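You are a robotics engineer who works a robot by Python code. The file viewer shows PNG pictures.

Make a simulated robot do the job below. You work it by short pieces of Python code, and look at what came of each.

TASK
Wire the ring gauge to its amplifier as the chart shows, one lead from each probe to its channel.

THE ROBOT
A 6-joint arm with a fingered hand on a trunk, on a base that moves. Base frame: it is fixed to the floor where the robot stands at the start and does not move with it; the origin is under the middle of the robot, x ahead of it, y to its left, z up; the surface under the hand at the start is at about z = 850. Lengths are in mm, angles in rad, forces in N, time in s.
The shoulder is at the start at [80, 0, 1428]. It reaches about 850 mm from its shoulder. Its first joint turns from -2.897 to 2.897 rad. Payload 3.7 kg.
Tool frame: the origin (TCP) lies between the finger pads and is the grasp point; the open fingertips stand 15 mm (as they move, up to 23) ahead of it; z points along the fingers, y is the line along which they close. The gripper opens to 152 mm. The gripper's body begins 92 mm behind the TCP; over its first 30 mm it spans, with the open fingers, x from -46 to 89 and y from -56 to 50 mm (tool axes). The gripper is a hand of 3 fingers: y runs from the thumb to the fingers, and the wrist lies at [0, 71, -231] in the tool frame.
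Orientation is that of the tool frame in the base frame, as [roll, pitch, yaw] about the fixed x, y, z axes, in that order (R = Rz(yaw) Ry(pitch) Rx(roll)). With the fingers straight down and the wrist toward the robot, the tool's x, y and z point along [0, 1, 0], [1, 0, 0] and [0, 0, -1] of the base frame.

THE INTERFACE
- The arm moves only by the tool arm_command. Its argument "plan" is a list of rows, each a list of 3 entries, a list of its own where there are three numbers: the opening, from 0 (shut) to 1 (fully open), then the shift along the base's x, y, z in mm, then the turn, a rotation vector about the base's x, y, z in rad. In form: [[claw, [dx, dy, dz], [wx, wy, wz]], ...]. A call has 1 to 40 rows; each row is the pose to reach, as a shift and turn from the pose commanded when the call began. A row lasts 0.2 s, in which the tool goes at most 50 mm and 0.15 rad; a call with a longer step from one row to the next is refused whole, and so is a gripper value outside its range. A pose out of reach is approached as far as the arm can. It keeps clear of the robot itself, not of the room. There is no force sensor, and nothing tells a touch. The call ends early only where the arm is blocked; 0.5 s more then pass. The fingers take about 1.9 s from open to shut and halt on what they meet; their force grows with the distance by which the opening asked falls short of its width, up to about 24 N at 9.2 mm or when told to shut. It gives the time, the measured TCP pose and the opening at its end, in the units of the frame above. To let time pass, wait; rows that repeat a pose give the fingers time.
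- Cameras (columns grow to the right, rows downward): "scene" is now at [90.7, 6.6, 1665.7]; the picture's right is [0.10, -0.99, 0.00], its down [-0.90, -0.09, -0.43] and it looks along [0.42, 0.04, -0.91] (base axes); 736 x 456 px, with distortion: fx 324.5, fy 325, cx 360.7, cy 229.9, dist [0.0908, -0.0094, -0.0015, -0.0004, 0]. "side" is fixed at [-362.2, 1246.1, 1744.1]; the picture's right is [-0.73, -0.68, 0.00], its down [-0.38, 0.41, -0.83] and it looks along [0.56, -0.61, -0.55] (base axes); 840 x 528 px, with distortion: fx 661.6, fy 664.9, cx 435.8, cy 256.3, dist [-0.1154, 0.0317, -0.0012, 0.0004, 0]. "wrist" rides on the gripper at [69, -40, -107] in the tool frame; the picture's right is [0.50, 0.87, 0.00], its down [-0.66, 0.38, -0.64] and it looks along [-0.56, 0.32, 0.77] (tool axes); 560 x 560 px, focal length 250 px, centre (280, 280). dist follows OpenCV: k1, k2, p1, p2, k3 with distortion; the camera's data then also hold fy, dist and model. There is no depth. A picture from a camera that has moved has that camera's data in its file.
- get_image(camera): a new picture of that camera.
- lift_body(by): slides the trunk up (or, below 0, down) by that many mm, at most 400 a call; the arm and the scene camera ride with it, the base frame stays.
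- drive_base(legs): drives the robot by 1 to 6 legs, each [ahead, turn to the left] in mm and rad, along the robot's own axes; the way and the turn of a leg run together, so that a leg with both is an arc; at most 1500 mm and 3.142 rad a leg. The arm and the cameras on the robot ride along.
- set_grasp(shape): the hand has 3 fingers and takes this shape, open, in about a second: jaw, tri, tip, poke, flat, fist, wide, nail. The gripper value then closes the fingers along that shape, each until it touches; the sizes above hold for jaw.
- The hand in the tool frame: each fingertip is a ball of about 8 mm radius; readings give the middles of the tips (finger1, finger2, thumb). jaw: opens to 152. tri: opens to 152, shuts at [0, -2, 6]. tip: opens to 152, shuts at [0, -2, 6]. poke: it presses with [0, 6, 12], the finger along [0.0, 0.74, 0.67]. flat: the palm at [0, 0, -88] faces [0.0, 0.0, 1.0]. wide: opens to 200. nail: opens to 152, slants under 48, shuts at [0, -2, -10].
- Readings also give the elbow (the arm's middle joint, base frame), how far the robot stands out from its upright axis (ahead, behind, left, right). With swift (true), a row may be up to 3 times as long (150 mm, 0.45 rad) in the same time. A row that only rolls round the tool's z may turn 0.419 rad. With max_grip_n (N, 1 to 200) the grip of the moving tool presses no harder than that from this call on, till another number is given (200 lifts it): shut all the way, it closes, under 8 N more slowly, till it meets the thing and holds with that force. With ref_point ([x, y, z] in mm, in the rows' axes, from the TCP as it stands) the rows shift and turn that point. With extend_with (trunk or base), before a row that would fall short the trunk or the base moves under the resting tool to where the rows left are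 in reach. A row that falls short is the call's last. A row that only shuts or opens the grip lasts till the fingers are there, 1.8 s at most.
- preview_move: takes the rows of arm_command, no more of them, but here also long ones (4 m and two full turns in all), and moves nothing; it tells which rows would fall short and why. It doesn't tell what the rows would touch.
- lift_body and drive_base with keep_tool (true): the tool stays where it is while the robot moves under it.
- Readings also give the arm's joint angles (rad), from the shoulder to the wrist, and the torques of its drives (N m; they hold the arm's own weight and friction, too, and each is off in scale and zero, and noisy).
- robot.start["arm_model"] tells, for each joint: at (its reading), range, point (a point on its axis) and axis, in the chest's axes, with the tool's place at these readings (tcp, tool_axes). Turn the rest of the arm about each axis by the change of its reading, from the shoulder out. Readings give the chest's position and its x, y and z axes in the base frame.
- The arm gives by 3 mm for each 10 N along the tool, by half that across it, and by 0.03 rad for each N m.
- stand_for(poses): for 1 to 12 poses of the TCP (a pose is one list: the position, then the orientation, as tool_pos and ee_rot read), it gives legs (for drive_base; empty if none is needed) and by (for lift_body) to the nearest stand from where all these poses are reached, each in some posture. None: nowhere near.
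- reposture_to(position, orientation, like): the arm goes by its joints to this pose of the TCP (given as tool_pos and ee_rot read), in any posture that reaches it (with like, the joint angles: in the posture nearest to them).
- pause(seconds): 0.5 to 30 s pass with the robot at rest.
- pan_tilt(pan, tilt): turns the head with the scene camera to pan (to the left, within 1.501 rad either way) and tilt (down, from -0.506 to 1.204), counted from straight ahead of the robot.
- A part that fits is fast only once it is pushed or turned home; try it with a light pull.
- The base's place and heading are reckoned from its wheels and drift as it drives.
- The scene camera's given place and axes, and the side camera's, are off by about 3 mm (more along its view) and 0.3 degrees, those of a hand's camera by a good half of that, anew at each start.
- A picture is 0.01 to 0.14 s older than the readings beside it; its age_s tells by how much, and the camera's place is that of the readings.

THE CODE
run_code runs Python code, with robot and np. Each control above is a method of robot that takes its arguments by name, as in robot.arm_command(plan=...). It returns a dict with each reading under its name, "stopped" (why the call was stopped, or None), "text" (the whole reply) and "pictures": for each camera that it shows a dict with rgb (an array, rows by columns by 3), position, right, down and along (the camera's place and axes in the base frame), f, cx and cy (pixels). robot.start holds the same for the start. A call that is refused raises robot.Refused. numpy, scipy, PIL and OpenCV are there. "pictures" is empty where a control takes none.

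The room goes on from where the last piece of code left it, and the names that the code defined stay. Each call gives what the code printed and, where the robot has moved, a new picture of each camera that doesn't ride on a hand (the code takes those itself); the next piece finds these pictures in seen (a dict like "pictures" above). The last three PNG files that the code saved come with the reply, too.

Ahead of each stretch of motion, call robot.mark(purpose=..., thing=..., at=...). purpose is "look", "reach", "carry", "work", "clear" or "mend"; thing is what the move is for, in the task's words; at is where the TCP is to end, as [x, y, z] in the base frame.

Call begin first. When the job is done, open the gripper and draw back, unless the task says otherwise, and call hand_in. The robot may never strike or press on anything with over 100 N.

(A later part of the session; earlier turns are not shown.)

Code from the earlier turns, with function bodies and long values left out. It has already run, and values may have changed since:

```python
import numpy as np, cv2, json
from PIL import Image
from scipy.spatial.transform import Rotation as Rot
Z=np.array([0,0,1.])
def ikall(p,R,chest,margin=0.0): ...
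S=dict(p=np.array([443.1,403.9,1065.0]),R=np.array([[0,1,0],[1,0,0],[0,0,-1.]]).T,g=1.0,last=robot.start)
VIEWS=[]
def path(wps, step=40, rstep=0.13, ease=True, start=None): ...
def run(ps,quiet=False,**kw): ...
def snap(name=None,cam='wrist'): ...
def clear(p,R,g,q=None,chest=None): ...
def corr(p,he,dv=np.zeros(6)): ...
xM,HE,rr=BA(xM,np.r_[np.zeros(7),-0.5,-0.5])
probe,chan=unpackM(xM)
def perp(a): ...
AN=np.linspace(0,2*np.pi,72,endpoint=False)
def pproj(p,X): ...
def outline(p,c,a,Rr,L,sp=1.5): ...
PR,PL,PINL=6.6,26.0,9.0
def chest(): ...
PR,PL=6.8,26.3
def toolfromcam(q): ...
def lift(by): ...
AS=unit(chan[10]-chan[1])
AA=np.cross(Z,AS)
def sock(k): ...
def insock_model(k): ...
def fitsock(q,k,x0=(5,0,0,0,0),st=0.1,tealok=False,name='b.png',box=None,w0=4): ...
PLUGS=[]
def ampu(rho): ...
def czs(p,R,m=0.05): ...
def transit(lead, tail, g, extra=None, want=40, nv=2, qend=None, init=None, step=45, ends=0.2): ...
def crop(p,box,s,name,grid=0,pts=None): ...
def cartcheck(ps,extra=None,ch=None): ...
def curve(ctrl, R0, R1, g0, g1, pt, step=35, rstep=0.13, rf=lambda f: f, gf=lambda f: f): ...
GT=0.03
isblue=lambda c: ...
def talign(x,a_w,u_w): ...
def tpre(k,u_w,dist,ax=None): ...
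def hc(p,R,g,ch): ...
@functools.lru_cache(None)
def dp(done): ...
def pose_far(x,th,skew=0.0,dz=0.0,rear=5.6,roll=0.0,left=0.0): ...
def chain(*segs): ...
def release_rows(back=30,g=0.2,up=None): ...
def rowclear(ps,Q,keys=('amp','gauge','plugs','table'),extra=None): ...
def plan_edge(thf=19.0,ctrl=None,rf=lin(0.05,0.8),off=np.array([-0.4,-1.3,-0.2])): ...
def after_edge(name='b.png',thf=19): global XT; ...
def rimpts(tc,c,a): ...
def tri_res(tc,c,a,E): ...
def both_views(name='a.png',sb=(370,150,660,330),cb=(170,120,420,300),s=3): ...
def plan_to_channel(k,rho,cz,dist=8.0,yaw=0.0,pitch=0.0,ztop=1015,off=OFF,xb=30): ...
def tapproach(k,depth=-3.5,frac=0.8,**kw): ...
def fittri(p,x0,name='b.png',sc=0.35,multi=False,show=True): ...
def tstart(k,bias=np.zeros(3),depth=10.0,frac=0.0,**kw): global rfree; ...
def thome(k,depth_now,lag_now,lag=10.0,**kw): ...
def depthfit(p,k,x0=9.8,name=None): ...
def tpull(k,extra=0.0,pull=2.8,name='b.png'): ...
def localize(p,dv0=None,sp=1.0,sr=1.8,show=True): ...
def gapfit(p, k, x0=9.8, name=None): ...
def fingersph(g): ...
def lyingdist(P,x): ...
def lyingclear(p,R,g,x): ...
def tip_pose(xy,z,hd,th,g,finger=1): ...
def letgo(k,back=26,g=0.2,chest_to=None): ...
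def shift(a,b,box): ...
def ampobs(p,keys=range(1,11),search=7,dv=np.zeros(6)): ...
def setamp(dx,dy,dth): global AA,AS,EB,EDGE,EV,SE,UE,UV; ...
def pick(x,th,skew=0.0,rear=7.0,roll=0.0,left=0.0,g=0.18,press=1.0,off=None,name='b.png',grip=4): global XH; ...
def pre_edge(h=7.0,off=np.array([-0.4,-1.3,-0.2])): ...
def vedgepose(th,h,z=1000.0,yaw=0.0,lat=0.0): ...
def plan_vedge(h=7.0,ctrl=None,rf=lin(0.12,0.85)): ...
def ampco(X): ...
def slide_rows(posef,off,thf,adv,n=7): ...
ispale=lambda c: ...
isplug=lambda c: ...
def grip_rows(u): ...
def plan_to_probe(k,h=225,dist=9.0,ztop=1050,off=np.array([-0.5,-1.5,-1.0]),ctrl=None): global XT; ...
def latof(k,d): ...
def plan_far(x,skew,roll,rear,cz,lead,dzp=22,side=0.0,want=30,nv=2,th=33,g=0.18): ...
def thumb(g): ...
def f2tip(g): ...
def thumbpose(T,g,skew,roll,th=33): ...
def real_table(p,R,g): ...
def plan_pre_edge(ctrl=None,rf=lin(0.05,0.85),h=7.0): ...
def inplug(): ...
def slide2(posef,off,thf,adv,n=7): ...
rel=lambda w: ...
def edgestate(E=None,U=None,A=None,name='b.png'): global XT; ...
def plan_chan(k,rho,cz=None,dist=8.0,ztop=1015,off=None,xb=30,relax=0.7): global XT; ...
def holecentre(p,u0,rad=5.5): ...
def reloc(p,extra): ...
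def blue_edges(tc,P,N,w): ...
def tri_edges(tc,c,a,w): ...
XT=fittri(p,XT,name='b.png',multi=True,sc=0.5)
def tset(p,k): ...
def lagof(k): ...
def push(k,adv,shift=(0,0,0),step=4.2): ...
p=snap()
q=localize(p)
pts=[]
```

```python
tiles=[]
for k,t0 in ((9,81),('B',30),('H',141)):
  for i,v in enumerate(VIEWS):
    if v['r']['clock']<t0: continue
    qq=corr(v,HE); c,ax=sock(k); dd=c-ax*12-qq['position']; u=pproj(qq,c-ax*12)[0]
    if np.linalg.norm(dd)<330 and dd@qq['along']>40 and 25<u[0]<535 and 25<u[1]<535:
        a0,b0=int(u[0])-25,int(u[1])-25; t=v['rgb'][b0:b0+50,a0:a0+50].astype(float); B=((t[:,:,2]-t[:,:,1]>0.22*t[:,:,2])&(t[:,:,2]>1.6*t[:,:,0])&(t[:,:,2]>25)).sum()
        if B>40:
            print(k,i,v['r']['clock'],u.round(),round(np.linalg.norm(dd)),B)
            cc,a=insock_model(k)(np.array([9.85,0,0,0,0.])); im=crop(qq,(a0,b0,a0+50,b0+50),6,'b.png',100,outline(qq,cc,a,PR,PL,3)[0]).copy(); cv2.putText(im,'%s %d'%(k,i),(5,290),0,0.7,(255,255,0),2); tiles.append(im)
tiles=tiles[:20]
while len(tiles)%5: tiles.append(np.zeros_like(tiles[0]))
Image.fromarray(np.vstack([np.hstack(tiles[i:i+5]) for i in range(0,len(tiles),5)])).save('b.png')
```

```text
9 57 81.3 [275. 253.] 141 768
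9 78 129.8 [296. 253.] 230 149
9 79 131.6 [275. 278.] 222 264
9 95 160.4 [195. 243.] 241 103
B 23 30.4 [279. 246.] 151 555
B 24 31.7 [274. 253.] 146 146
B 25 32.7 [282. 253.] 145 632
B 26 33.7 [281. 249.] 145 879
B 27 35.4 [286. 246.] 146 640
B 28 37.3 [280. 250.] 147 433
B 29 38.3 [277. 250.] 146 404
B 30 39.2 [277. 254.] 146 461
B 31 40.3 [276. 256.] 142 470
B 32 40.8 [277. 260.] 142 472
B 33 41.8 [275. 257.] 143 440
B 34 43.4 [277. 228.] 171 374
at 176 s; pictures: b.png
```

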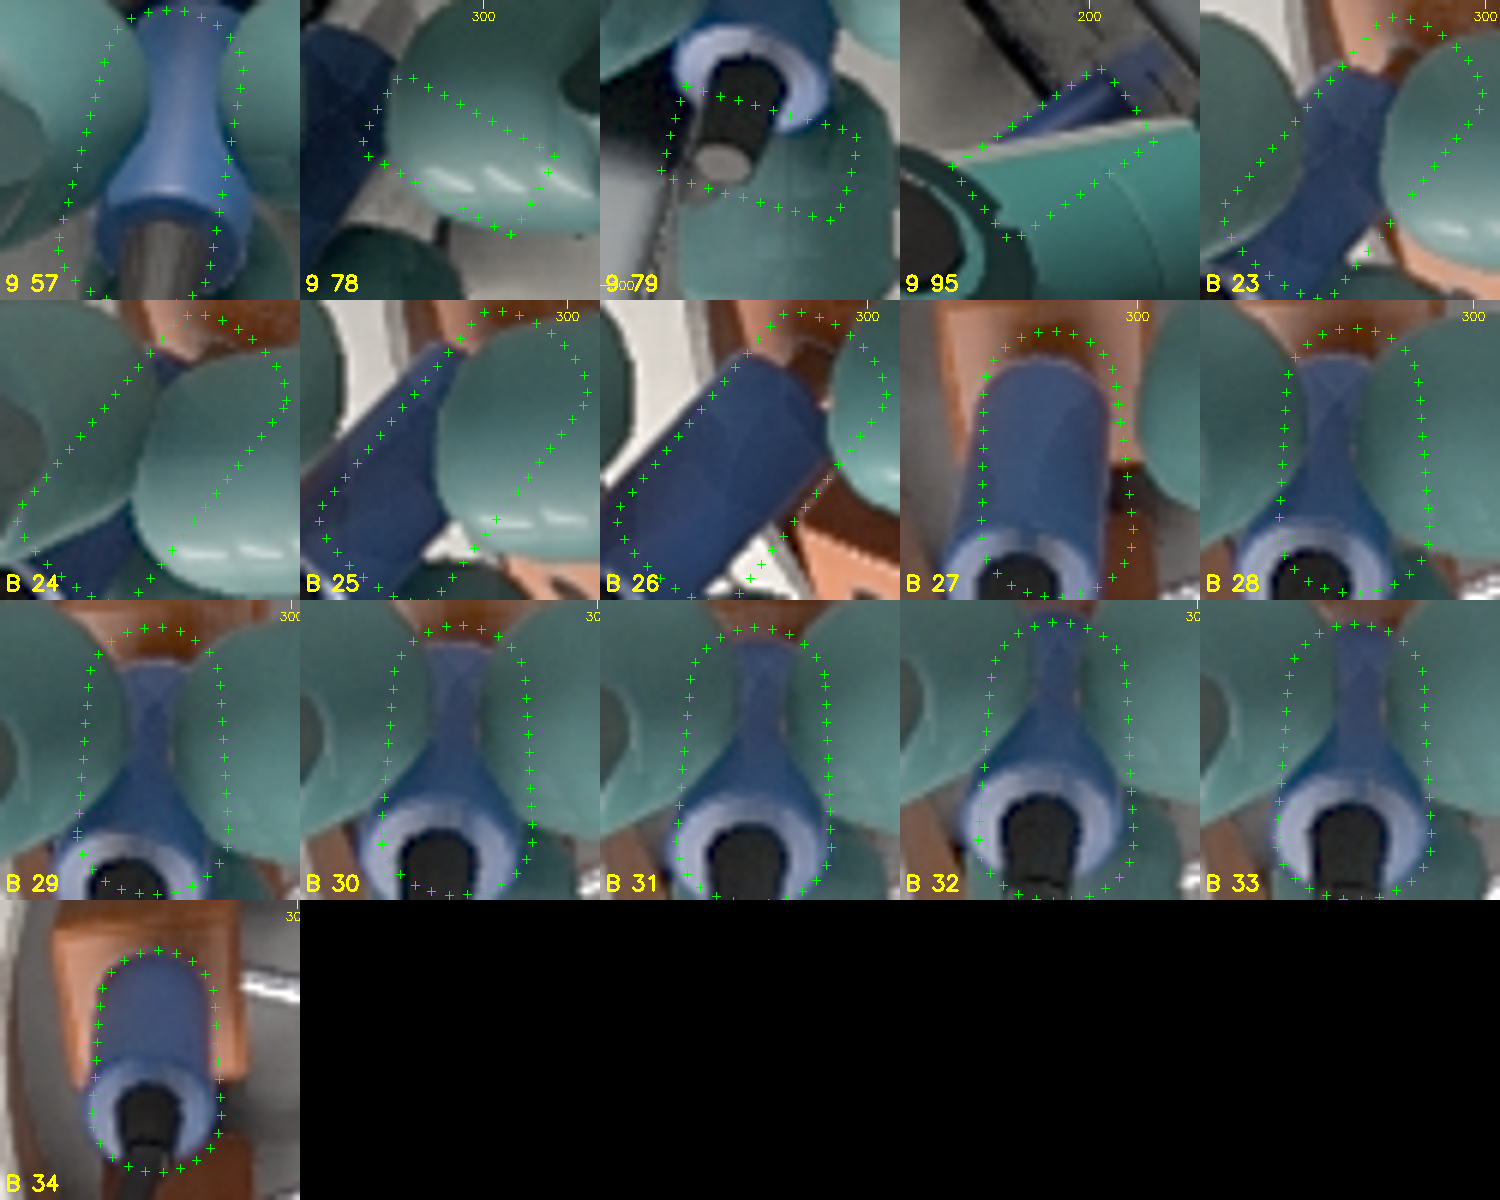

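```python
im=p['rgb'][120:420,150:400].astype(float); im=np.clip((im/255)**0.7*290,0,255).astype(np.uint8)
Image.fromarray(im).resize((1000,1200),Image.BICUBIC).save('b.png')
sd,sc=both_views(sb=(340,190,560,310),cb=(190,130,330,260),s=5)
XTs=XT.copy(); XT=np.array([-0.5,0.,8,0.1,0.06])
for rho in (0,10,20,30,40,50,60):
    PLUGS.remove(2); pk,Rk=tpre(2,ampu(rho),-10); zz=czs(pk,Rk); c,q_=hc(pk,Rk,GT,min(zz[1],1400)); c2=clear(pk-AA*6,Rk,0.14); PLUGS.append(2)
    print(rho,zz,{k:round(float(v),1) for k,v in c.items() if v<40},'open %.1f'%c2['plugs'],np.round(q_,2))
XT=XTs
```

```text
0 (1000, 1420) {'amp': 5.0, 'gauge': 24.7, 'chart': 35.7, 'plugs': -0.7} open -0.1 [-0.9   0.51  0.76 -1.05 -0.25  2.36]
10 (1000, 1420) {'amp': 5.0, 'gauge': 18.8, 'chart': 33.2, 'plugs': 4.0} open 3.3 [-0.88  0.5   0.73  1.39  0.17  0.04]
20 (1000, 1410) {'amp': 5.0, 'gauge': 13.7, 'chart': 32.0, 'plugs': 7.5} open 6.9 [-0.87  0.51  0.66 -2.61 -0.25 -2.13]
30 (1000, 1400) {'amp': 5.0, 'gauge': 10.0, 'chart': 32.3, 'plugs': 10.1} open 10.5 [-0.86  0.54  0.52  0.23  0.45  1.43]
40 (1000, 1390) {'amp': 5.0, 'gauge': 8.2, 'chart': 33.9, 'plugs': 7.4} open 5.4 [-0.86  0.56  0.46  0.17  0.6   1.62]
50 (1000, 1370) {'table': 38.8, 'amp': 5.0, 'gauge': 0.1, 'chart': 36.8, 'plugs': 2.8} open 0.7 [-0.86  0.53  0.55  0.17  0.67  1.74]
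60 (1000, 1360) {'table': 30.1, 'amp': 5.0, 'gauge': -15.1, 'plugs': -1.2} open -3.5 [-0.86  0.58  0.41  0.18  0.87  1.87]
at 176 s; pictures: b.png, a.png
```

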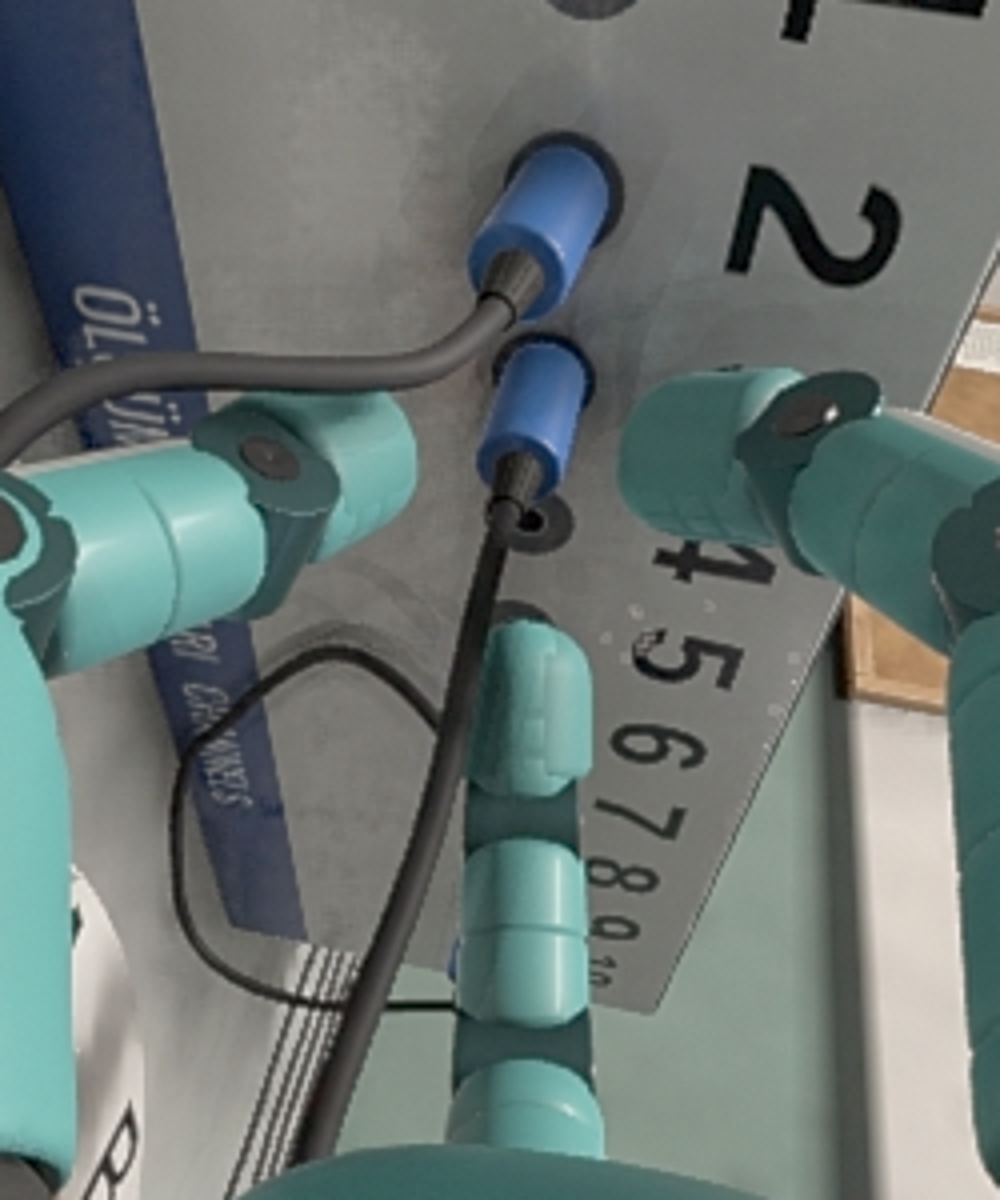

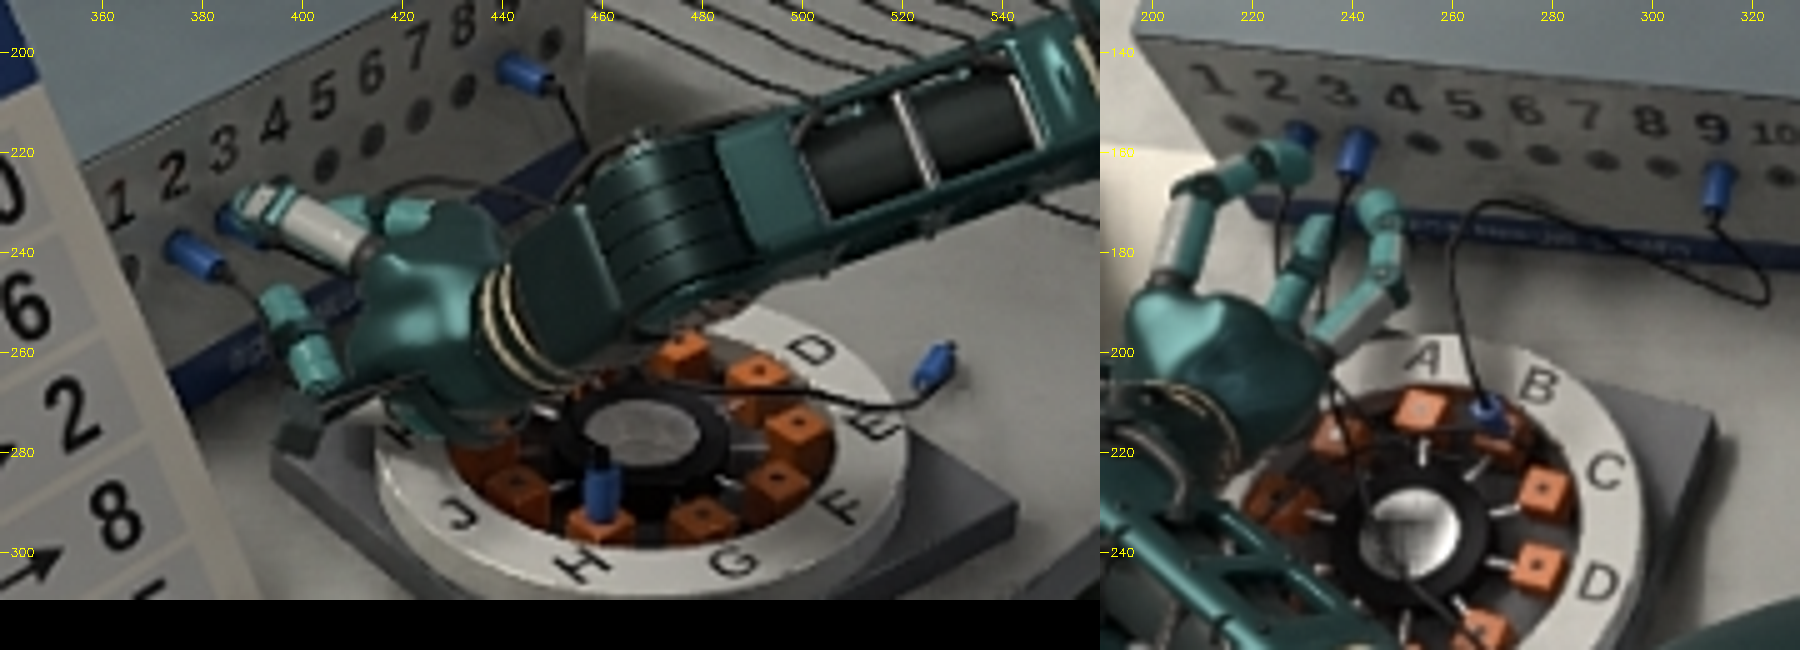

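```python
p1=S['p']+[-22,-6,52]; R1=Rot.from_rotvec(AS*-np.radians(10)).as_matrix()@S['R']
print(S['R'][:,2],R1[:,2])
ps=path([(p1,R1,0.2)],step=30,ease=True); Q=cartcheck(ps); rowclear(ps,Q,('amp','plugs','chart','gauge'))
robot.mark(purpose='clear',thing='plug in channel 3',at=p1.tolist())
run(ps)
p=snap(); q=localize(p)
for k in (2,3):
    depthfit(p,k)
pts=[]
for k in (2,3):
    c,a=insock_model(k)(np.array([9.85,0,0,0,0.])); pts.append(outline(q,c,a,PR,PL,3)[0])
u=pproj(q,0.5*(chan[2]+chan[3])-AA*12)[0].astype(int)
crop(q,(u[0]-55,u[1]-60,u[0]+55,u[1]+60),9,'b.png',10,np.vstack(pts));
```

```text
[ 0.98 -0.14 -0.17] [ 0.93 -0.14 -0.33]
rows 2 min clearance {'amp': (38, 0), 'gauge': (37, 0), 'chart': (68, 0), 'plugs': (19, 0)}
  path (538, 374, 978)
  q range [-0.98  0.47  1.05 -0.52 -1.25  1.4 ] [-0.98  0.49  1.25 -0.4  -1.04  1.51]
   amp [37, 48]
   plugs [19, 41]
   chart [67, 88]
   gauge [36, 65]
t 176.5 tcp [ 526.1  369.9 1002. ] err [-1.54 -1.14 -2.16] rot mrad [3.   1.94 3.65] gap 30.8 q [-0.98  0.46  1.27 -0.39 -1.25  1.4 ] chest 1425.7 stopped None
  loc ['A', 1, 6] dv [-1.01  0.21  0.02  1.42 -1.27 -1.46] maxres 0.42
  socket 2 depth 8.83 tilt [-0.04  5.25] off [0.05 0.03] [95, 31, 23] mad 0.13
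  socket 3 depth 9.45 tilt [-0.21  0.7 ] off [0.15 0.15] [81, 23, 19] mad 0.15
at 176 s; pictures: scene, side, b.png
```

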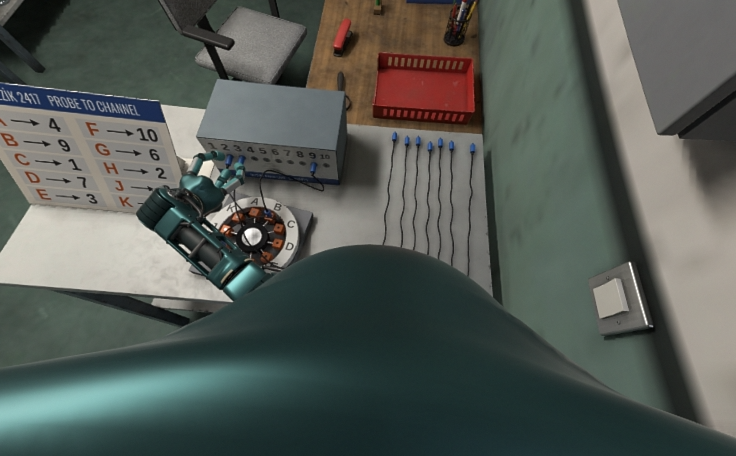

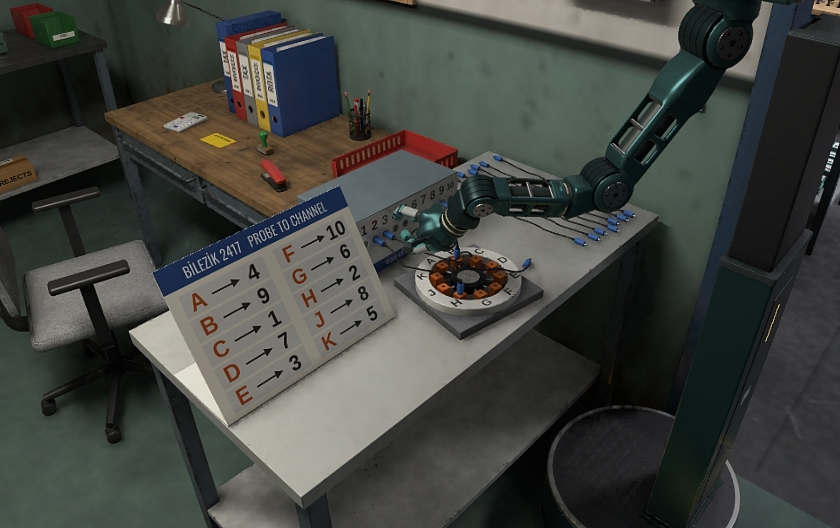

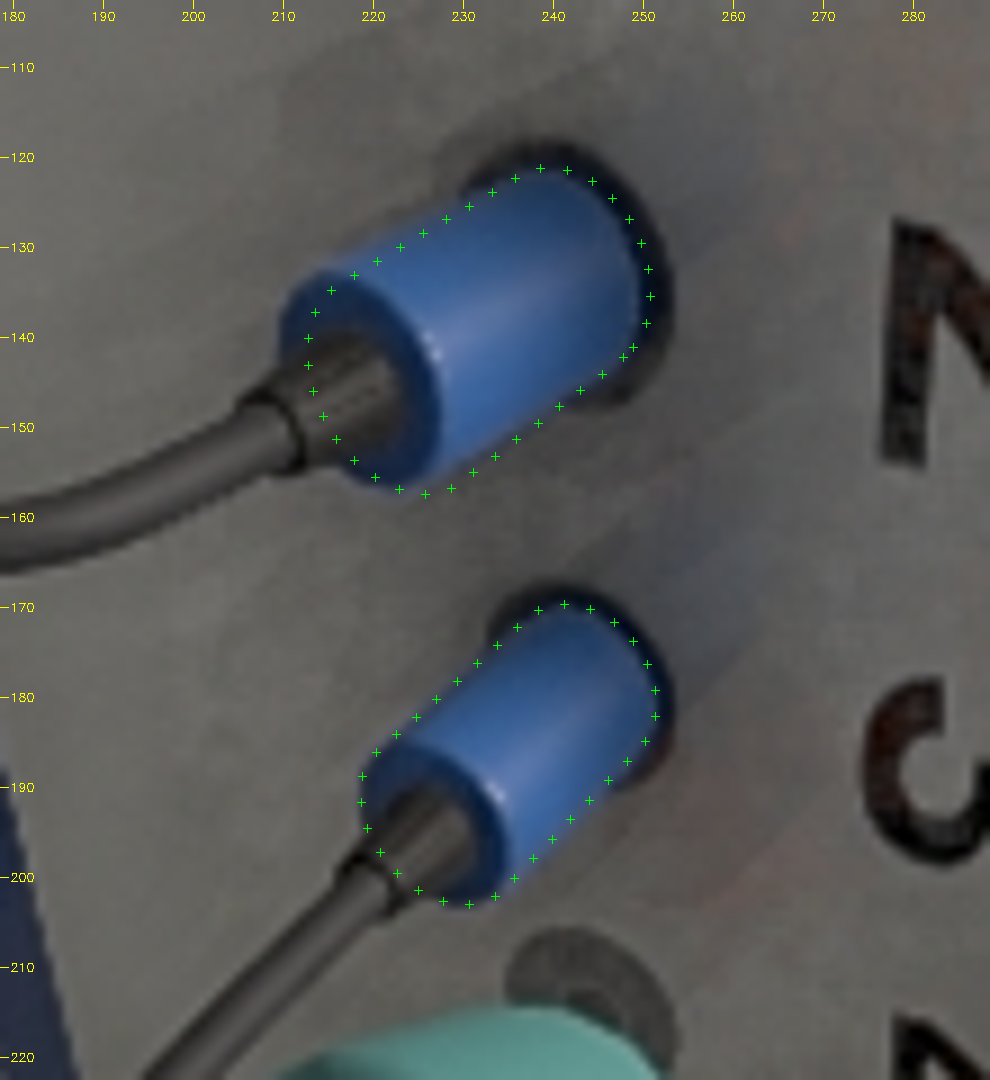

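```python
def regrip_pose(k,rho,pitch,yaw,fr=8.5,depth=9.2):
    c,ax=sock(k); z=(Rot.from_euler('z',yaw,degrees=True)*Rot.from_rotvec(-AS*np.radians(pitch))).apply(AA)
    R0=talign(np.array([0,0,8,0,0.]),z,ampu(rho)); return c+ax*(depth-PINL-PL+fr)-R0@np.array([0,0,5.0]),R0
PLUGS.remove(2)
for rho in (20,25,30,35):
  for pitch,yaw in ((8,0),(12,0),(12,-5),(10,-8),(12,5)):
    pk,Rk=regrip_pose(2,rho,pitch,yaw); zz=czs(pk+AA*9,Rk); 
    s=ikall(pk,Rk,np.array([0,0,min(zz[1],1425)]),0.03); c=clear(pk,Rk,0.16)
    print(rho,pitch,yaw,np.round(Rk[:,2],2),zz,{k:round(float(v),1) for k,v in c.items() if v<30},[np.round(q_[3:],2).tolist() for q_ in s])
PLUGS.append(2)
```

```text
20 8 0 [ 0.99  0.   -0.14] (1000, 1410) {'amp': 4.1, 'gauge': 14.3, 'chart': 27.6, 'plugs': 7.3} [[-2.52, -0.31, -2.17], [0.62, 0.31, 0.97]]
20 12 0 [ 0.98  0.   -0.21] (1000, 1420) {'amp': 2.7, 'gauge': 19.2, 'chart': 27.6, 'plugs': 7.2} [[-2.37, -0.23, -2.27], [0.77, 0.23, 0.87]]
20 12 -5 [ 0.97 -0.08 -0.21] (1000, 1410) {'amp': 3.4, 'gauge': 19.7, 'chart': 23.7, 'plugs': 7.4} [[-2.07, -0.32, -2.54], [1.08, 0.32, 0.6]]
20 10 -8 [ 0.98 -0.14 -0.17] (1000, 1390) {'amp': 4.5, 'gauge': 17.7, 'chart': 21.5, 'plugs': 7.5} [[-1.88, -0.38, -2.74], [1.27, 0.38, 0.4]]
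20 12 5 [ 0.97  0.09 -0.21] (1000, 1430) {'amp': 2.0, 'gauge': 19.1, 'plugs': 7.0} [[0.22, 0.15, 1.38]]
25 8 0 [ 0.99  0.   -0.14] (1000, 1400) {'amp': 4.2, 'gauge': 12.5, 'chart': 27.1, 'plugs': 9.2} [[-2.54, -0.32, -2.09], [0.6, 0.32, 1.05]]
25 12 0 [ 0.98  0.   -0.21] (1000, 1420) {'amp': 2.8, 'gauge': 17.2, 'chart': 27.0, 'plugs': 9.2} [[-2.59, -0.32, -1.99], [0.55, 0.32, 1.15]]
25 12 -5 [ 0.97 -0.08 -0.21] (1000, 1400) {'amp': 3.7, 'gauge': 17.9, 'chart': 23.2, 'plugs': 9.3} [[-2.09, -0.33, -2.46], [1.05, 0.33, 0.68]]
25 10 -8 [ 0.98 -0.14 -0.17] (1000, 1390) {'amp': 4.3, 'gauge': 16.2, 'chart': 21.0, 'plugs': 9.4} [[-2.09, -0.43, -2.46], [1.05, 0.43, 0.68]]
25 12 5 [ 0.97  0.09 -0.21] (1000, 1430) {'amp': 2.0, 'gauge': 16.9, 'plugs': 9.0} [[0.15, 0.25, 1.51]]
30 8 0 [ 0.99  0.   -0.14] (1000, 1400) {'amp': 4.4, 'gauge': 11.1, 'chart': 26.9, 'plugs': 11.0} [[-2.67, -0.42, -1.89], [0.47, 0.42, 1.25]]
30 12 0 [ 0.98  0.   -0.21] (1000, 1410) {'amp': 3.0, 'gauge': 15.6, 'chart': 26.9, 'plugs': 10.7} [[-2.58, -0.33, -1.94], [0.56, 0.33, 1.21]]
30 12 -5 [ 0.97 -0.08 -0.21] (1000, 1400) {'amp': 4.0, 'gauge': 16.6, 'chart': 23.1, 'plugs': 10.6} [[-2.29, -0.4, -2.19], [0.85, 0.4, 0.95]]
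30 10 -8 [ 0.98 -0.14 -0.17] (1000, 1380) {'amp': 4.0, 'gauge': 15.2, 'chart': 20.9, 'plugs': 10.8} [[-2.11, -0.44, -2.39], [1.03, 0.44, 0.75]]
30 12 5 [ 0.97  0.09 -0.21] (1000, 1420) {'amp': 2.1, 'gauge': 15.1, 'plugs': 10.9} [[0.15, 0.31, 1.58]]
35 8 0 [ 0.99  0.   -0.14] (1000, 1390) {'amp': 4.5, 'gauge': 10.3, 'chart': 27.1, 'plugs': 9.0} [[-2.67, -0.44, -1.84], [0.47, 0.44, 1.3]]
35 12 0 [ 0.98  0.   -0.21] (1000, 1410) {'amp': 3.3, 'gauge': 14.5, 'chart': 27.1, 'plugs': 8.8} [[-2.68, -0.44, -1.76], [0.46, 0.44, 1.38]]
35 12 -5 [ 0.97 -0.08 -0.21] (1000, 1390) {'amp': 4.4, 'gauge': 15.8, 'chart': 23.4, 'plugs': 8.7} [[-2.3, -0.42, -2.13], [0.85, 0.42, 1.01]]
35 10 -8 [ 0.98 -0.14 -0.17] (1000, 1380) {'amp': 3.6, 'gauge': 14.9, 'chart': 21.2, 'plugs': 9.0} [[-2.27, -0.52, -2.17], [0.88, 0.52, 0.97]]
35 12 5 [ 0.97  0.09 -0.21] (1000, 1420) {'amp': 2.1, 'gauge': 13.8, 'plugs': 8.9} [[0.14, 0.43, 1.66]]
at 176 s; pictures: none, as the robot has not moved
```

```python
pk,Rk=regrip_pose(2,25,11,3); off=np.array([-2.0,-2.0,-2.0]); dz=chest()[2]-1400
pp=pk-AA*24+Z*12-off
qe=[q_ for q_ in ikall(pp,Rk,np.array([0,0,1400.]),0.03) if q_[4]>0][0]; print(qe)
ps=transit([],[(pp+Z*dz,Rk)],0.19,want=20,nv=0,qend=qe)
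Q=cartcheck(ps); rowclear(ps,Q,('amp','plugs','chart','gauge')); print(np.round(Q,2))
```

```text
[-0.9   0.38  0.98  1.51  0.13  0.15]
rows 14 min clearance {'amp': (24, 13), 'gauge': (45, 13), 'chart': (7, 9), 'plugs': (11, 13)}
  path (522, 384, 995) (506, 436, 975) (489, 482, 974) (482, 511, 989) (496, 510, 1010) (525, 474, 1014) (551, 417, 992)
  q range [-0.98  0.38  0.98 -0.33 -1.21  0.15] [-0.9   0.46  1.26  1.51  0.13  1.36]
   every row is in reach
rows 14 min clearance {'amp': (24, 13), 'gauge': (45, 13), 'chart': (7, 9), 'plugs': (11, 13)}
  path (522, 384, 995) (506, 436, 975) (489, 482, 974) (482, 511, 989) (496, 510, 1010) (525, 474, 1014) (551, 417, 992)
  q range [-0.98  0.38  0.98 -0.33 -1.21  0.15] [-0.9   0.46  1.26  1.51  0.13  1.36]
   amp [52, 60, 69, 80, 88, 95, 99, 97, 87, 71, 55, 41, 27, 24]
   plugs [41, 46, 46, 59, 76, 79, 83, 88, 86, 82, 63, 39, 15, 10]
   chart [77, 54, 31, 13, 18, 13, 15, 16, 13, 6, 9, 7, 23, 31]
   gauge [59, 54, 56, 67, 69, 71, 76, 82, 86, 85, 78, 67, 52, 44]
[[-0.98  0.46  1.26 -0.33 -1.21  1.36]
 [-0.97  0.45  1.24 -0.22 -1.12  1.29]
 [-0.97  0.45  1.22 -0.1  -1.03  1.21]
 [-0.96  0.44  1.2   0.03 -0.94  1.12]
 [-0.96  0.44  1.18  0.17 -0.84  1.03]
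 [-0.95  0.43  1.16  0.32 -0.73  0.94]
 [-0.95  0.43  1.14  0.47 -0.62  0.83]
 [-0.94  0.42  1.11  0.64 -0.5   0.73]
 [-0.93  0.41  1.09  0.81 -0.38  0.61]
 [-0.92  0.41  1.06  0.97 -0.26  0.5 ]
 [-0.92  0.4   1.04  1.14 -0.14  0.4 ]
 [-0.91  0.39  1.01  1.29 -0.02  0.29]
 [-0.91  0.39  0.99  1.45  0.09  0.19]
 [-0.9   0.38  0.98  1.51  0.13  0.15]]
at 176 s; pictures: scene, side
```

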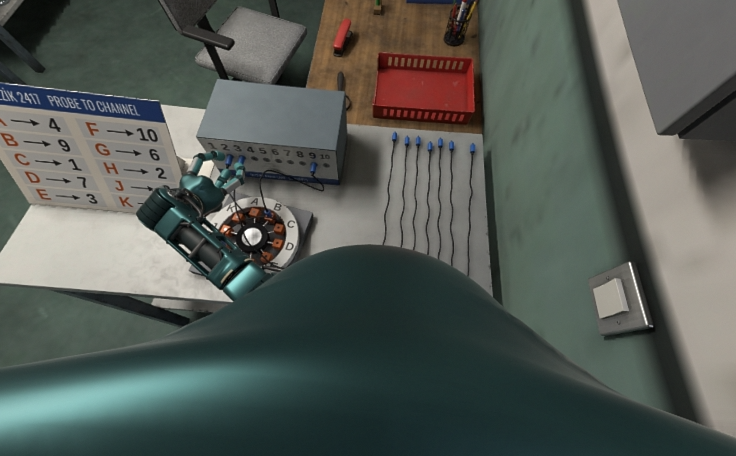

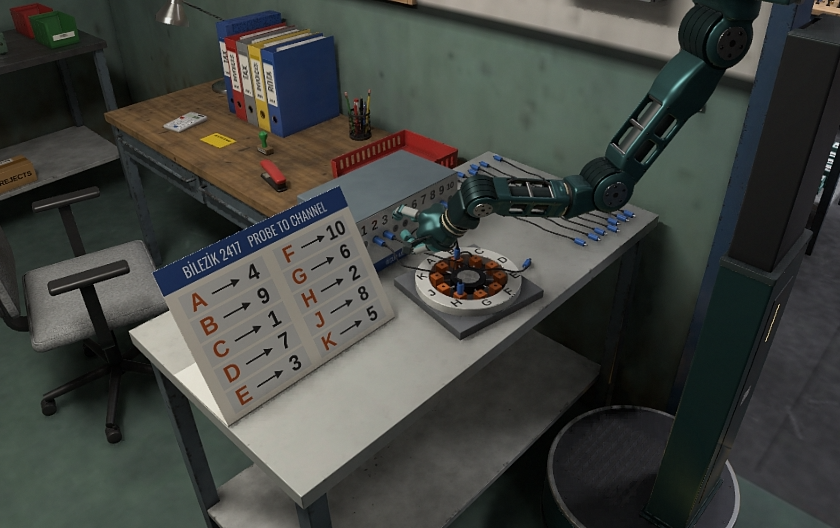

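```python
PLUGS.remove(2); ch=np.array([0,0,1400.])
for rho in (5,10,20,25,30,35):
  for pitch,yaw in ((6,6),(9,6),(9,9),(12,8),(14,8),(16,6)):
    pk,Rk=regrip_pose(2,rho,pitch,yaw); pp=pk-AA*24+Z*12
    f=lambda p_:[np.round(q_[3:],2).tolist() for q_ in ikall(p_,Rk,ch,0.03) if abs(q_[3])<1.6]
    c=clear(pk,Rk,0.16)
    print(rho,pitch,yaw,{k:round(float(v),1) for k,v in c.items() if v<20},f(pp),f(pk),f(pk+AA*9))
PLUGS.append(2)
```

```text
5 6 6 {'amp': 4.5, 'gauge': 19.8, 'plugs': 1.3} [[-0.55, -0.2, 1.87]] [[-0.76, -0.09, 2.08]] [[-0.84, -0.07, 2.15]]
5 9 6 {'amp': 3.4, 'plugs': 1.2} [[-0.32, -0.28, 1.68]] [[-0.27, -0.17, 1.62]] [[-0.22, -0.15, 1.56]]
5 9 9 {'amp': 3.3, 'plugs': 1.2} [[-0.05, -0.28, 1.38]] [[0.15, -0.18, 1.17]] [[0.25, -0.17, 1.07]]
5 12 8 {'amp': 2.2, 'plugs': 1.1} [[-0.05, -0.36, 1.42]] [[0.08, -0.27, 1.28]] [[0.14, -0.25, 1.21]]
5 14 8 {'amp': 1.4, 'plugs': 1.0} [[-0.01, -0.41, 1.4]] [[0.11, -0.32, 1.27]] [[0.16, -0.31, 1.22]]
5 16 6 {'amp': 0.7, 'plugs': 0.4} [[-0.08, -0.46, 1.51]] [[0.01, -0.37, 1.41]] [[0.05, -0.35, 1.37]]
10 6 6 {'amp': 4.4, 'gauge': 16.8, 'plugs': 3.3} [[-0.75, -0.13, 2.14]] [[1.29, 0.05, 0.09]] [[0.72, 0.05, 0.66]]
10 9 6 {'amp': 3.2, 'plugs': 3.2} [[-0.38, -0.2, 1.8]] [[-0.36, -0.09, 1.78]] [[-0.27, -0.07, 1.68]]
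10 9 9 {'amp': 3.0, 'plugs': 3.1} [[0.01, -0.2, 1.4]] [[0.39, -0.11, 1.0]] [[0.6, -0.1, 0.79]]
10 12 8 {'amp': 2.0, 'plugs': 3.0} [[-0.02, -0.28, 1.47]] [[0.18, -0.19, 1.25]] [[0.28, -0.18, 1.15]]
10 14 8 {'amp': 1.2, 'plugs': 2.9} [[0.02, -0.34, 1.45]] [[0.19, -0.25, 1.27]] [[0.26, -0.24, 1.19]]
10 16 6 {'amp': 0.6, 'plugs': 2.9} [[-0.07, -0.38, 1.57]] [[0.04, -0.29, 1.45]] [[0.09, -0.28, 1.39]]
20 6 6 {'amp': 4.1, 'gauge': 11.9, 'plugs': 7.2} [[0.84, 0.1, 0.68]] [[0.16, 0.19, 1.35]] [[0.07, 0.22, 1.44]]
20 9 6 {'amp': 3.0, 'gauge': 15.4, 'plugs': 7.1} [[-1.17, -0.07, 2.72]] [[0.24, 0.08, 1.31]] [[0.04, 0.11, 1.5]]
20 9 9 {'amp': 2.6, 'gauge': 15.4, 'plugs': 7.0} [[0.37, -0.04, 1.17]] [[-0.74, 0.09, 2.26]] [[-0.71, 0.11, 2.23]]
20 12 8 {'amp': 1.6, 'gauge': 19.1, 'plugs': 6.9} [[0.02, -0.12, 1.56]] [[1.07, -0.05, 0.5]] [[1.48, -0.06, 0.08]]
20 14 8 {'amp': 0.9, 'plugs': 6.9} [[0.07, -0.18, 1.54]] [[0.57, -0.1, 1.02]] [[0.81, -0.09, 0.78]]
20 16 6 {'amp': 0.5, 'plugs': 6.9} [[-0.13, -0.23, 1.77]] [[0.1, -0.13, 1.53]] [[0.24, -0.12, 1.38]]
25 6 6 {'amp': 4.0, 'gauge': 9.9, 'plugs': 9.1} [[0.45, 0.17, 1.14]] [[0.1, 0.29, 1.48]] [[0.04, 0.32, 1.53]]
25 9 6 {'amp': 2.9, 'gauge': 13.3, 'plugs': 9.1} [[0.85, 0.09, 0.78]] [[0.12, 0.17, 1.49]] [[0.03, 0.2, 1.59]]
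25 9 9 {'amp': 2.4, 'gauge': 13.3, 'plugs': 9.0} [[-0.34, 0.05, 1.95]] [[-0.37, 0.16, 1.96]] [[-0.4, 0.19, 1.99]]
25 12 8 {'amp': 1.5, 'gauge': 16.9, 'plugs': 8.9} [[-0.02, -0.04, 1.67]] [[-0.6, 0.07, 2.24]] [[-0.61, 0.1, 2.24]]
25 14 8 {'amp': 0.8, 'gauge': 19.4, 'plugs': 8.8} [[0.07, -0.1, 1.6]] [] [[-1.26, 0.07, 2.92]]
25 16 6 {'amp': 0.5, 'plugs': 8.8} [[-0.25, -0.15, 1.96]] [[0.13, -0.05, 1.57]] [[0.66, -0.03, 1.04]]
30 6 6 {'amp': 3.9, 'gauge': 8.4, 'plugs': 11.1} [[0.31, 0.25, 1.35]] [[0.08, 0.39, 1.56]] [[0.04, 0.43, 1.61]]
30 9 6 {'amp': 2.9, 'gauge': 11.6, 'plugs': 11.0} [[0.46, 0.16, 1.23]] [[0.1, 0.27, 1.58]] [[0.04, 0.29, 1.64]]
30 9 9 {'amp': 2.3, 'gauge': 11.5, 'plugs': 10.9} [[-0.08, 0.13, 1.76]] [[-0.22, 0.25, 1.88]] [[-0.26, 0.28, 1.91]]
30 12 8 {'amp': 1.5, 'gauge': 15.0, 'plugs': 10.9} [[0.2, 0.05, 1.51]] [[-0.23, 0.15, 1.93]] [[-0.28, 0.18, 1.99]]
30 14 8 {'amp': 0.8, 'gauge': 17.5, 'plugs': 10.8} [[-0.25, -0.01, 1.99]] [[-0.42, 0.1, 2.16]] [[-0.47, 0.12, 2.2]]
30 16 6 {'amp': 0.6, 'plugs': 10.7} [[-0.68, -0.08, 2.46]] [[0.15, 0.04, 1.62]] [[-0.16, 0.06, 1.93]]
35 6 6 {'amp': 3.8, 'gauge': 7.4, 'plugs': 9.3} [[0.25, 0.34, 1.47]] [[0.08, 0.5, 1.64]] [[0.04, 0.57, 1.67], [0.03, 0.73, 1.68]]
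35 9 6 {'amp': 2.9, 'gauge': 10.3, 'plugs': 9.2} [[0.34, 0.25, 1.42]] [[0.1, 0.37, 1.65]] [[0.05, 0.4, 1.7]]
35 9 9 {'amp': 2.2, 'gauge': 10.1, 'plugs': 9.4} [[-0.0, 0.22, 1.75]] [[-0.13, 0.34, 1.87]] [[-0.16, 0.37, 1.89]]
35 12 8 {'amp': 1.5, 'gauge': 13.5, 'plugs': 9.1} [[0.17, 0.13, 1.62]] [[-0.09, 0.24, 1.87]] [[-0.14, 0.27, 1.92]]
35 14 8 {'amp': 0.9, 'gauge': 16.0, 'plugs': 9.0} [[0.25, 0.07, 1.56]] [[-0.14, 0.18, 1.95]] [[-0.2, 0.2, 2.01]]
35 16 6 {'amp': 0.7, 'gauge': 18.6, 'plugs': 8.6} [[1.24, 0.07, 0.61]] [[0.18, 0.13, 1.66]] [[0.05, 0.15, 1.79]]
at 176 s; pictures: none, as the robot has not moved
```

```python
pk,Rk=regrip_pose(2,12,12,7); dz=chest()[2]-1402
pp=pk-AA*24+Z*12-off
ps=curve([S['p'],pp+Z*dz+[-12,0,8],pp+Z*dz],S['R'],Rk,0.2,0.17,np.zeros(3),step=30,rstep=0.14)
Q=cartcheck(ps); rowclear(ps,Q,('amp','plugs','chart','gauge')); print(np.round(Q[:,3:],2).tolist())
assert np.abs(np.diff(Q,axis=0)).max()<0.35
robot.mark(purpose='mend',thing='plug in channel 2, not clicked home: grip it again',at=pk.tolist())
run(ps); lift(-dz)
p=snap(); q=localize(p)
for k in (2,3): depthfit(p,k)
tp,tR=toolfromcam(q); print('tcp-cmd',tp-S['p'],'to go',pk-tp)
Image.fromarray(p['rgb'][100:380,140:420]).resize((1120,1120),Image.BICUBIC).save('b.png')
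```

```text
rows 8 min clearance {'amp': (24, 7), 'gauge': (51, 7), 'chart': (37, 7), 'plugs': (14, 7)}
  path (530, 375, 1002) (538, 390, 995) (546, 399, 989) (553, 402, 984)
  q range [-0.97  0.35  1.1  -0.38 -1.18  1.42] [-0.86  0.46  1.26 -0.11 -0.24  1.6 ]
   amp [46, 42, 38, 34, 31, 28, 25, 23]
   plugs [39, 32, 28, 26, 24, 19, 15, 13]
   chart [81, 69, 59, 51, 45, 40, 37, 36]
   gauge [65, 66, 69, 73, 72, 63, 54, 51]
[[-0.38, -1.18, 1.42], [-0.34, -1.06, 1.46], [-0.31, -0.93, 1.5], [-0.27, -0.79, 1.54], [-0.24, -0.64, 1.57], [-0.2, -0.48, 1.59], [-0.15, -0.32, 1.6], [-0.11, -0.24, 1.59]]
t 178.4 tcp [552.2 401.  981.3] err [-2.64 -2.02 -1.8 ] rot mrad [ 1.06  3.41 -3.93] gap 27.1 q [-0.87  0.34  1.12 -0.13 -0.25  1.61] chest 1425.7 stopped None
lift 179.3 [551.4, 400.0, 958.9] err [-3.44 -3.02 -0.5 ] [0.1, -0.2, 1404.0] None
  loc [1, 4, 5, 6] dv [-0.28 -0.25 -1.09  0.37  0.61 -0.62] maxres 0.10
  socket 2 depth 8.68 tilt [0.27 3.7 ] off [-0.07 -0.  ] [81, 23, 4] mad 0.19
  socket 3 depth 8.04 tilt [0.98 4.14] off [-0.05 -0.04] [57, 15, 4] mad 0.17
tcp-cmd [-4.19 -3.26 -1.89] to go [ 26.19   1.27 -12.11]
at 179 s; pictures: scene, side, b.png
```

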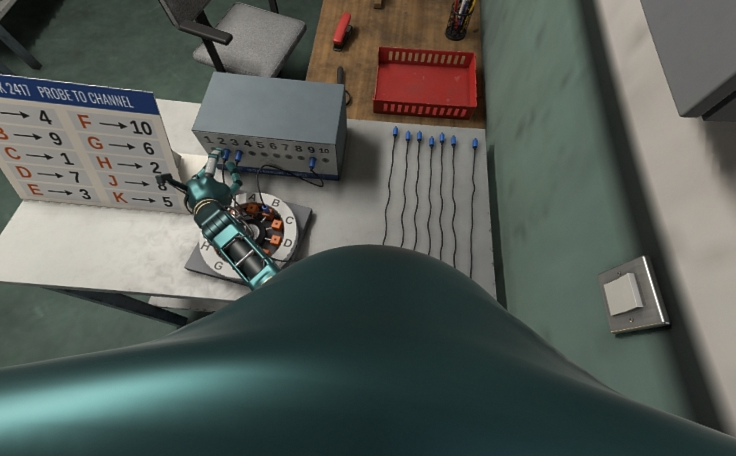

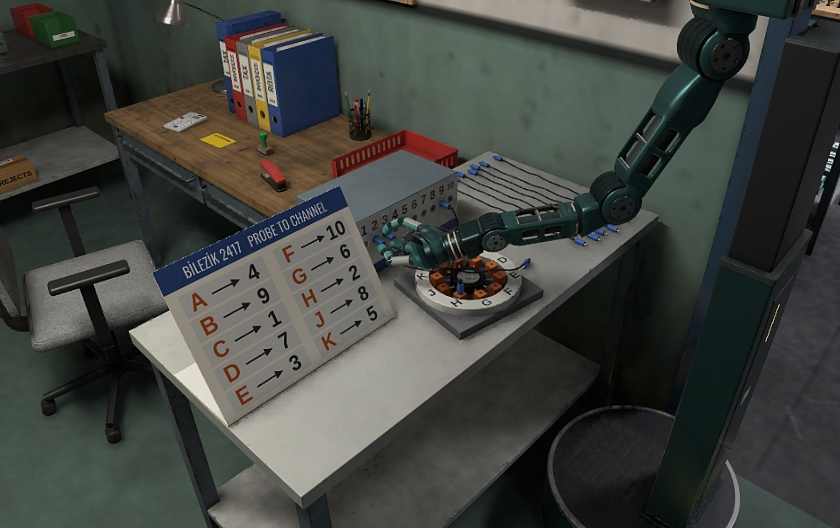

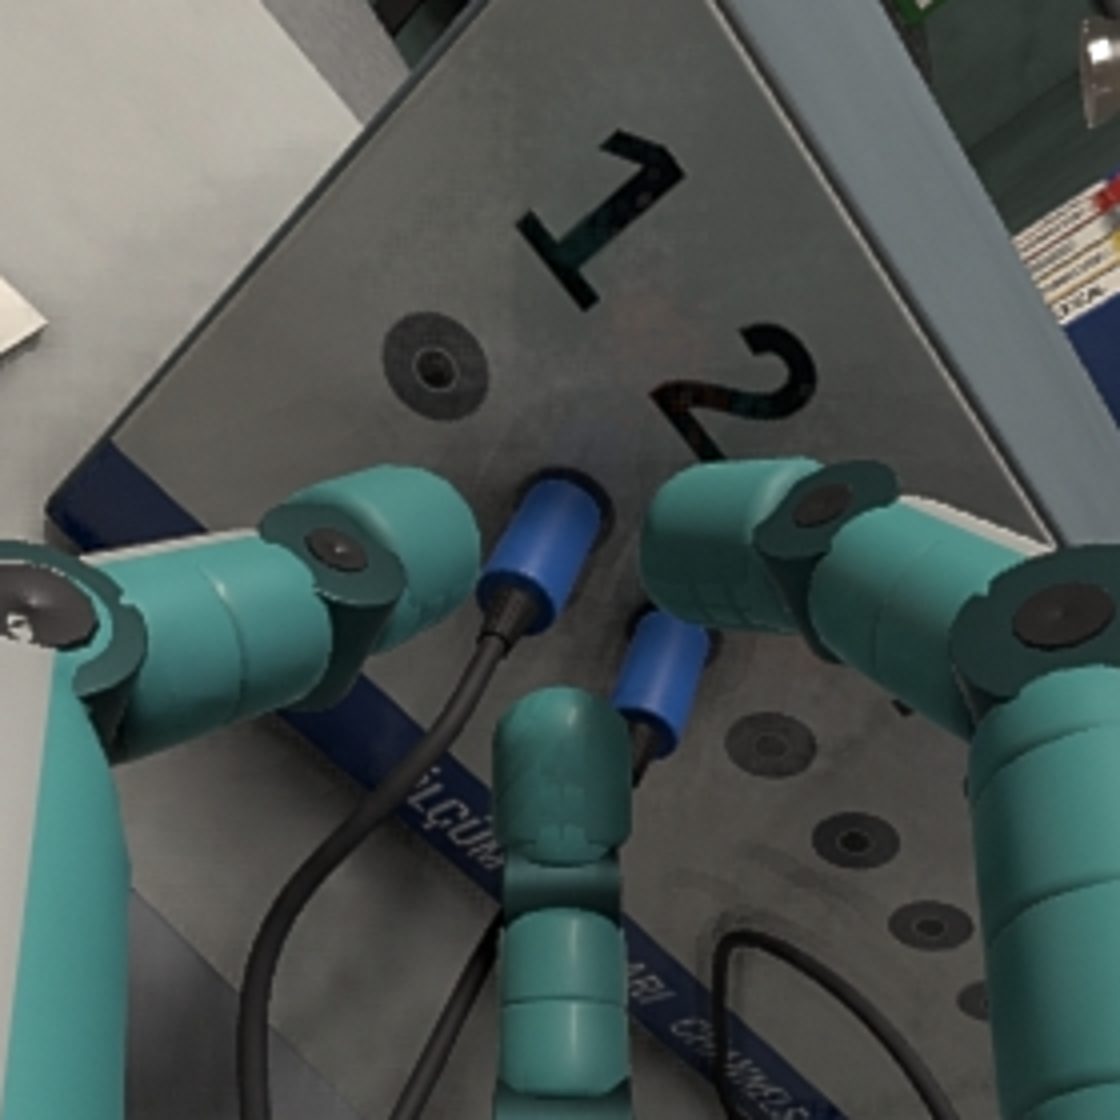

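```python
pts=[]
for k in (2,3):
    c,a=insock_model(k)(np.array([9.85,0,0,0,0.])); pts.append(outline(q,c,a,PR,PL,3)[0]); 
    e1,e2=perp(AA); pts.append(pproj(q,[chan[k]+9*(np.cos(t)*e1+np.sin(t)*e2) for t in AN[::4]]))
crop(q,(250,205,335,305),11,'b.png',10,np.vstack(pts));
x=fitsock(q,3,x0=(9.5,0,0.03,0,0),name='a.png',w0=2)
x=fitsock(q,2,x0=(9.5,0,0.03,0,0),name=None,w0=2)
```

```text
in socket 3 depth 9.15 tilt deg [0.52 4.56] off [ 0.05 -0.1 ] {'n': (50, 7), 'mad': 0.135, 'sd': array([0.6 , 0.02, 0.03, 0.16, 0.2 ])}
  in socket 2 depth 8.47 tilt deg [1.   3.26] off [-0.    0.05] {'n': (67, 14), 'mad': 0.068, 'sd': array([0.44, 0.01, 0.01, 0.11, 0.21])}
at 179 s; pictures: b.png, a.png
```

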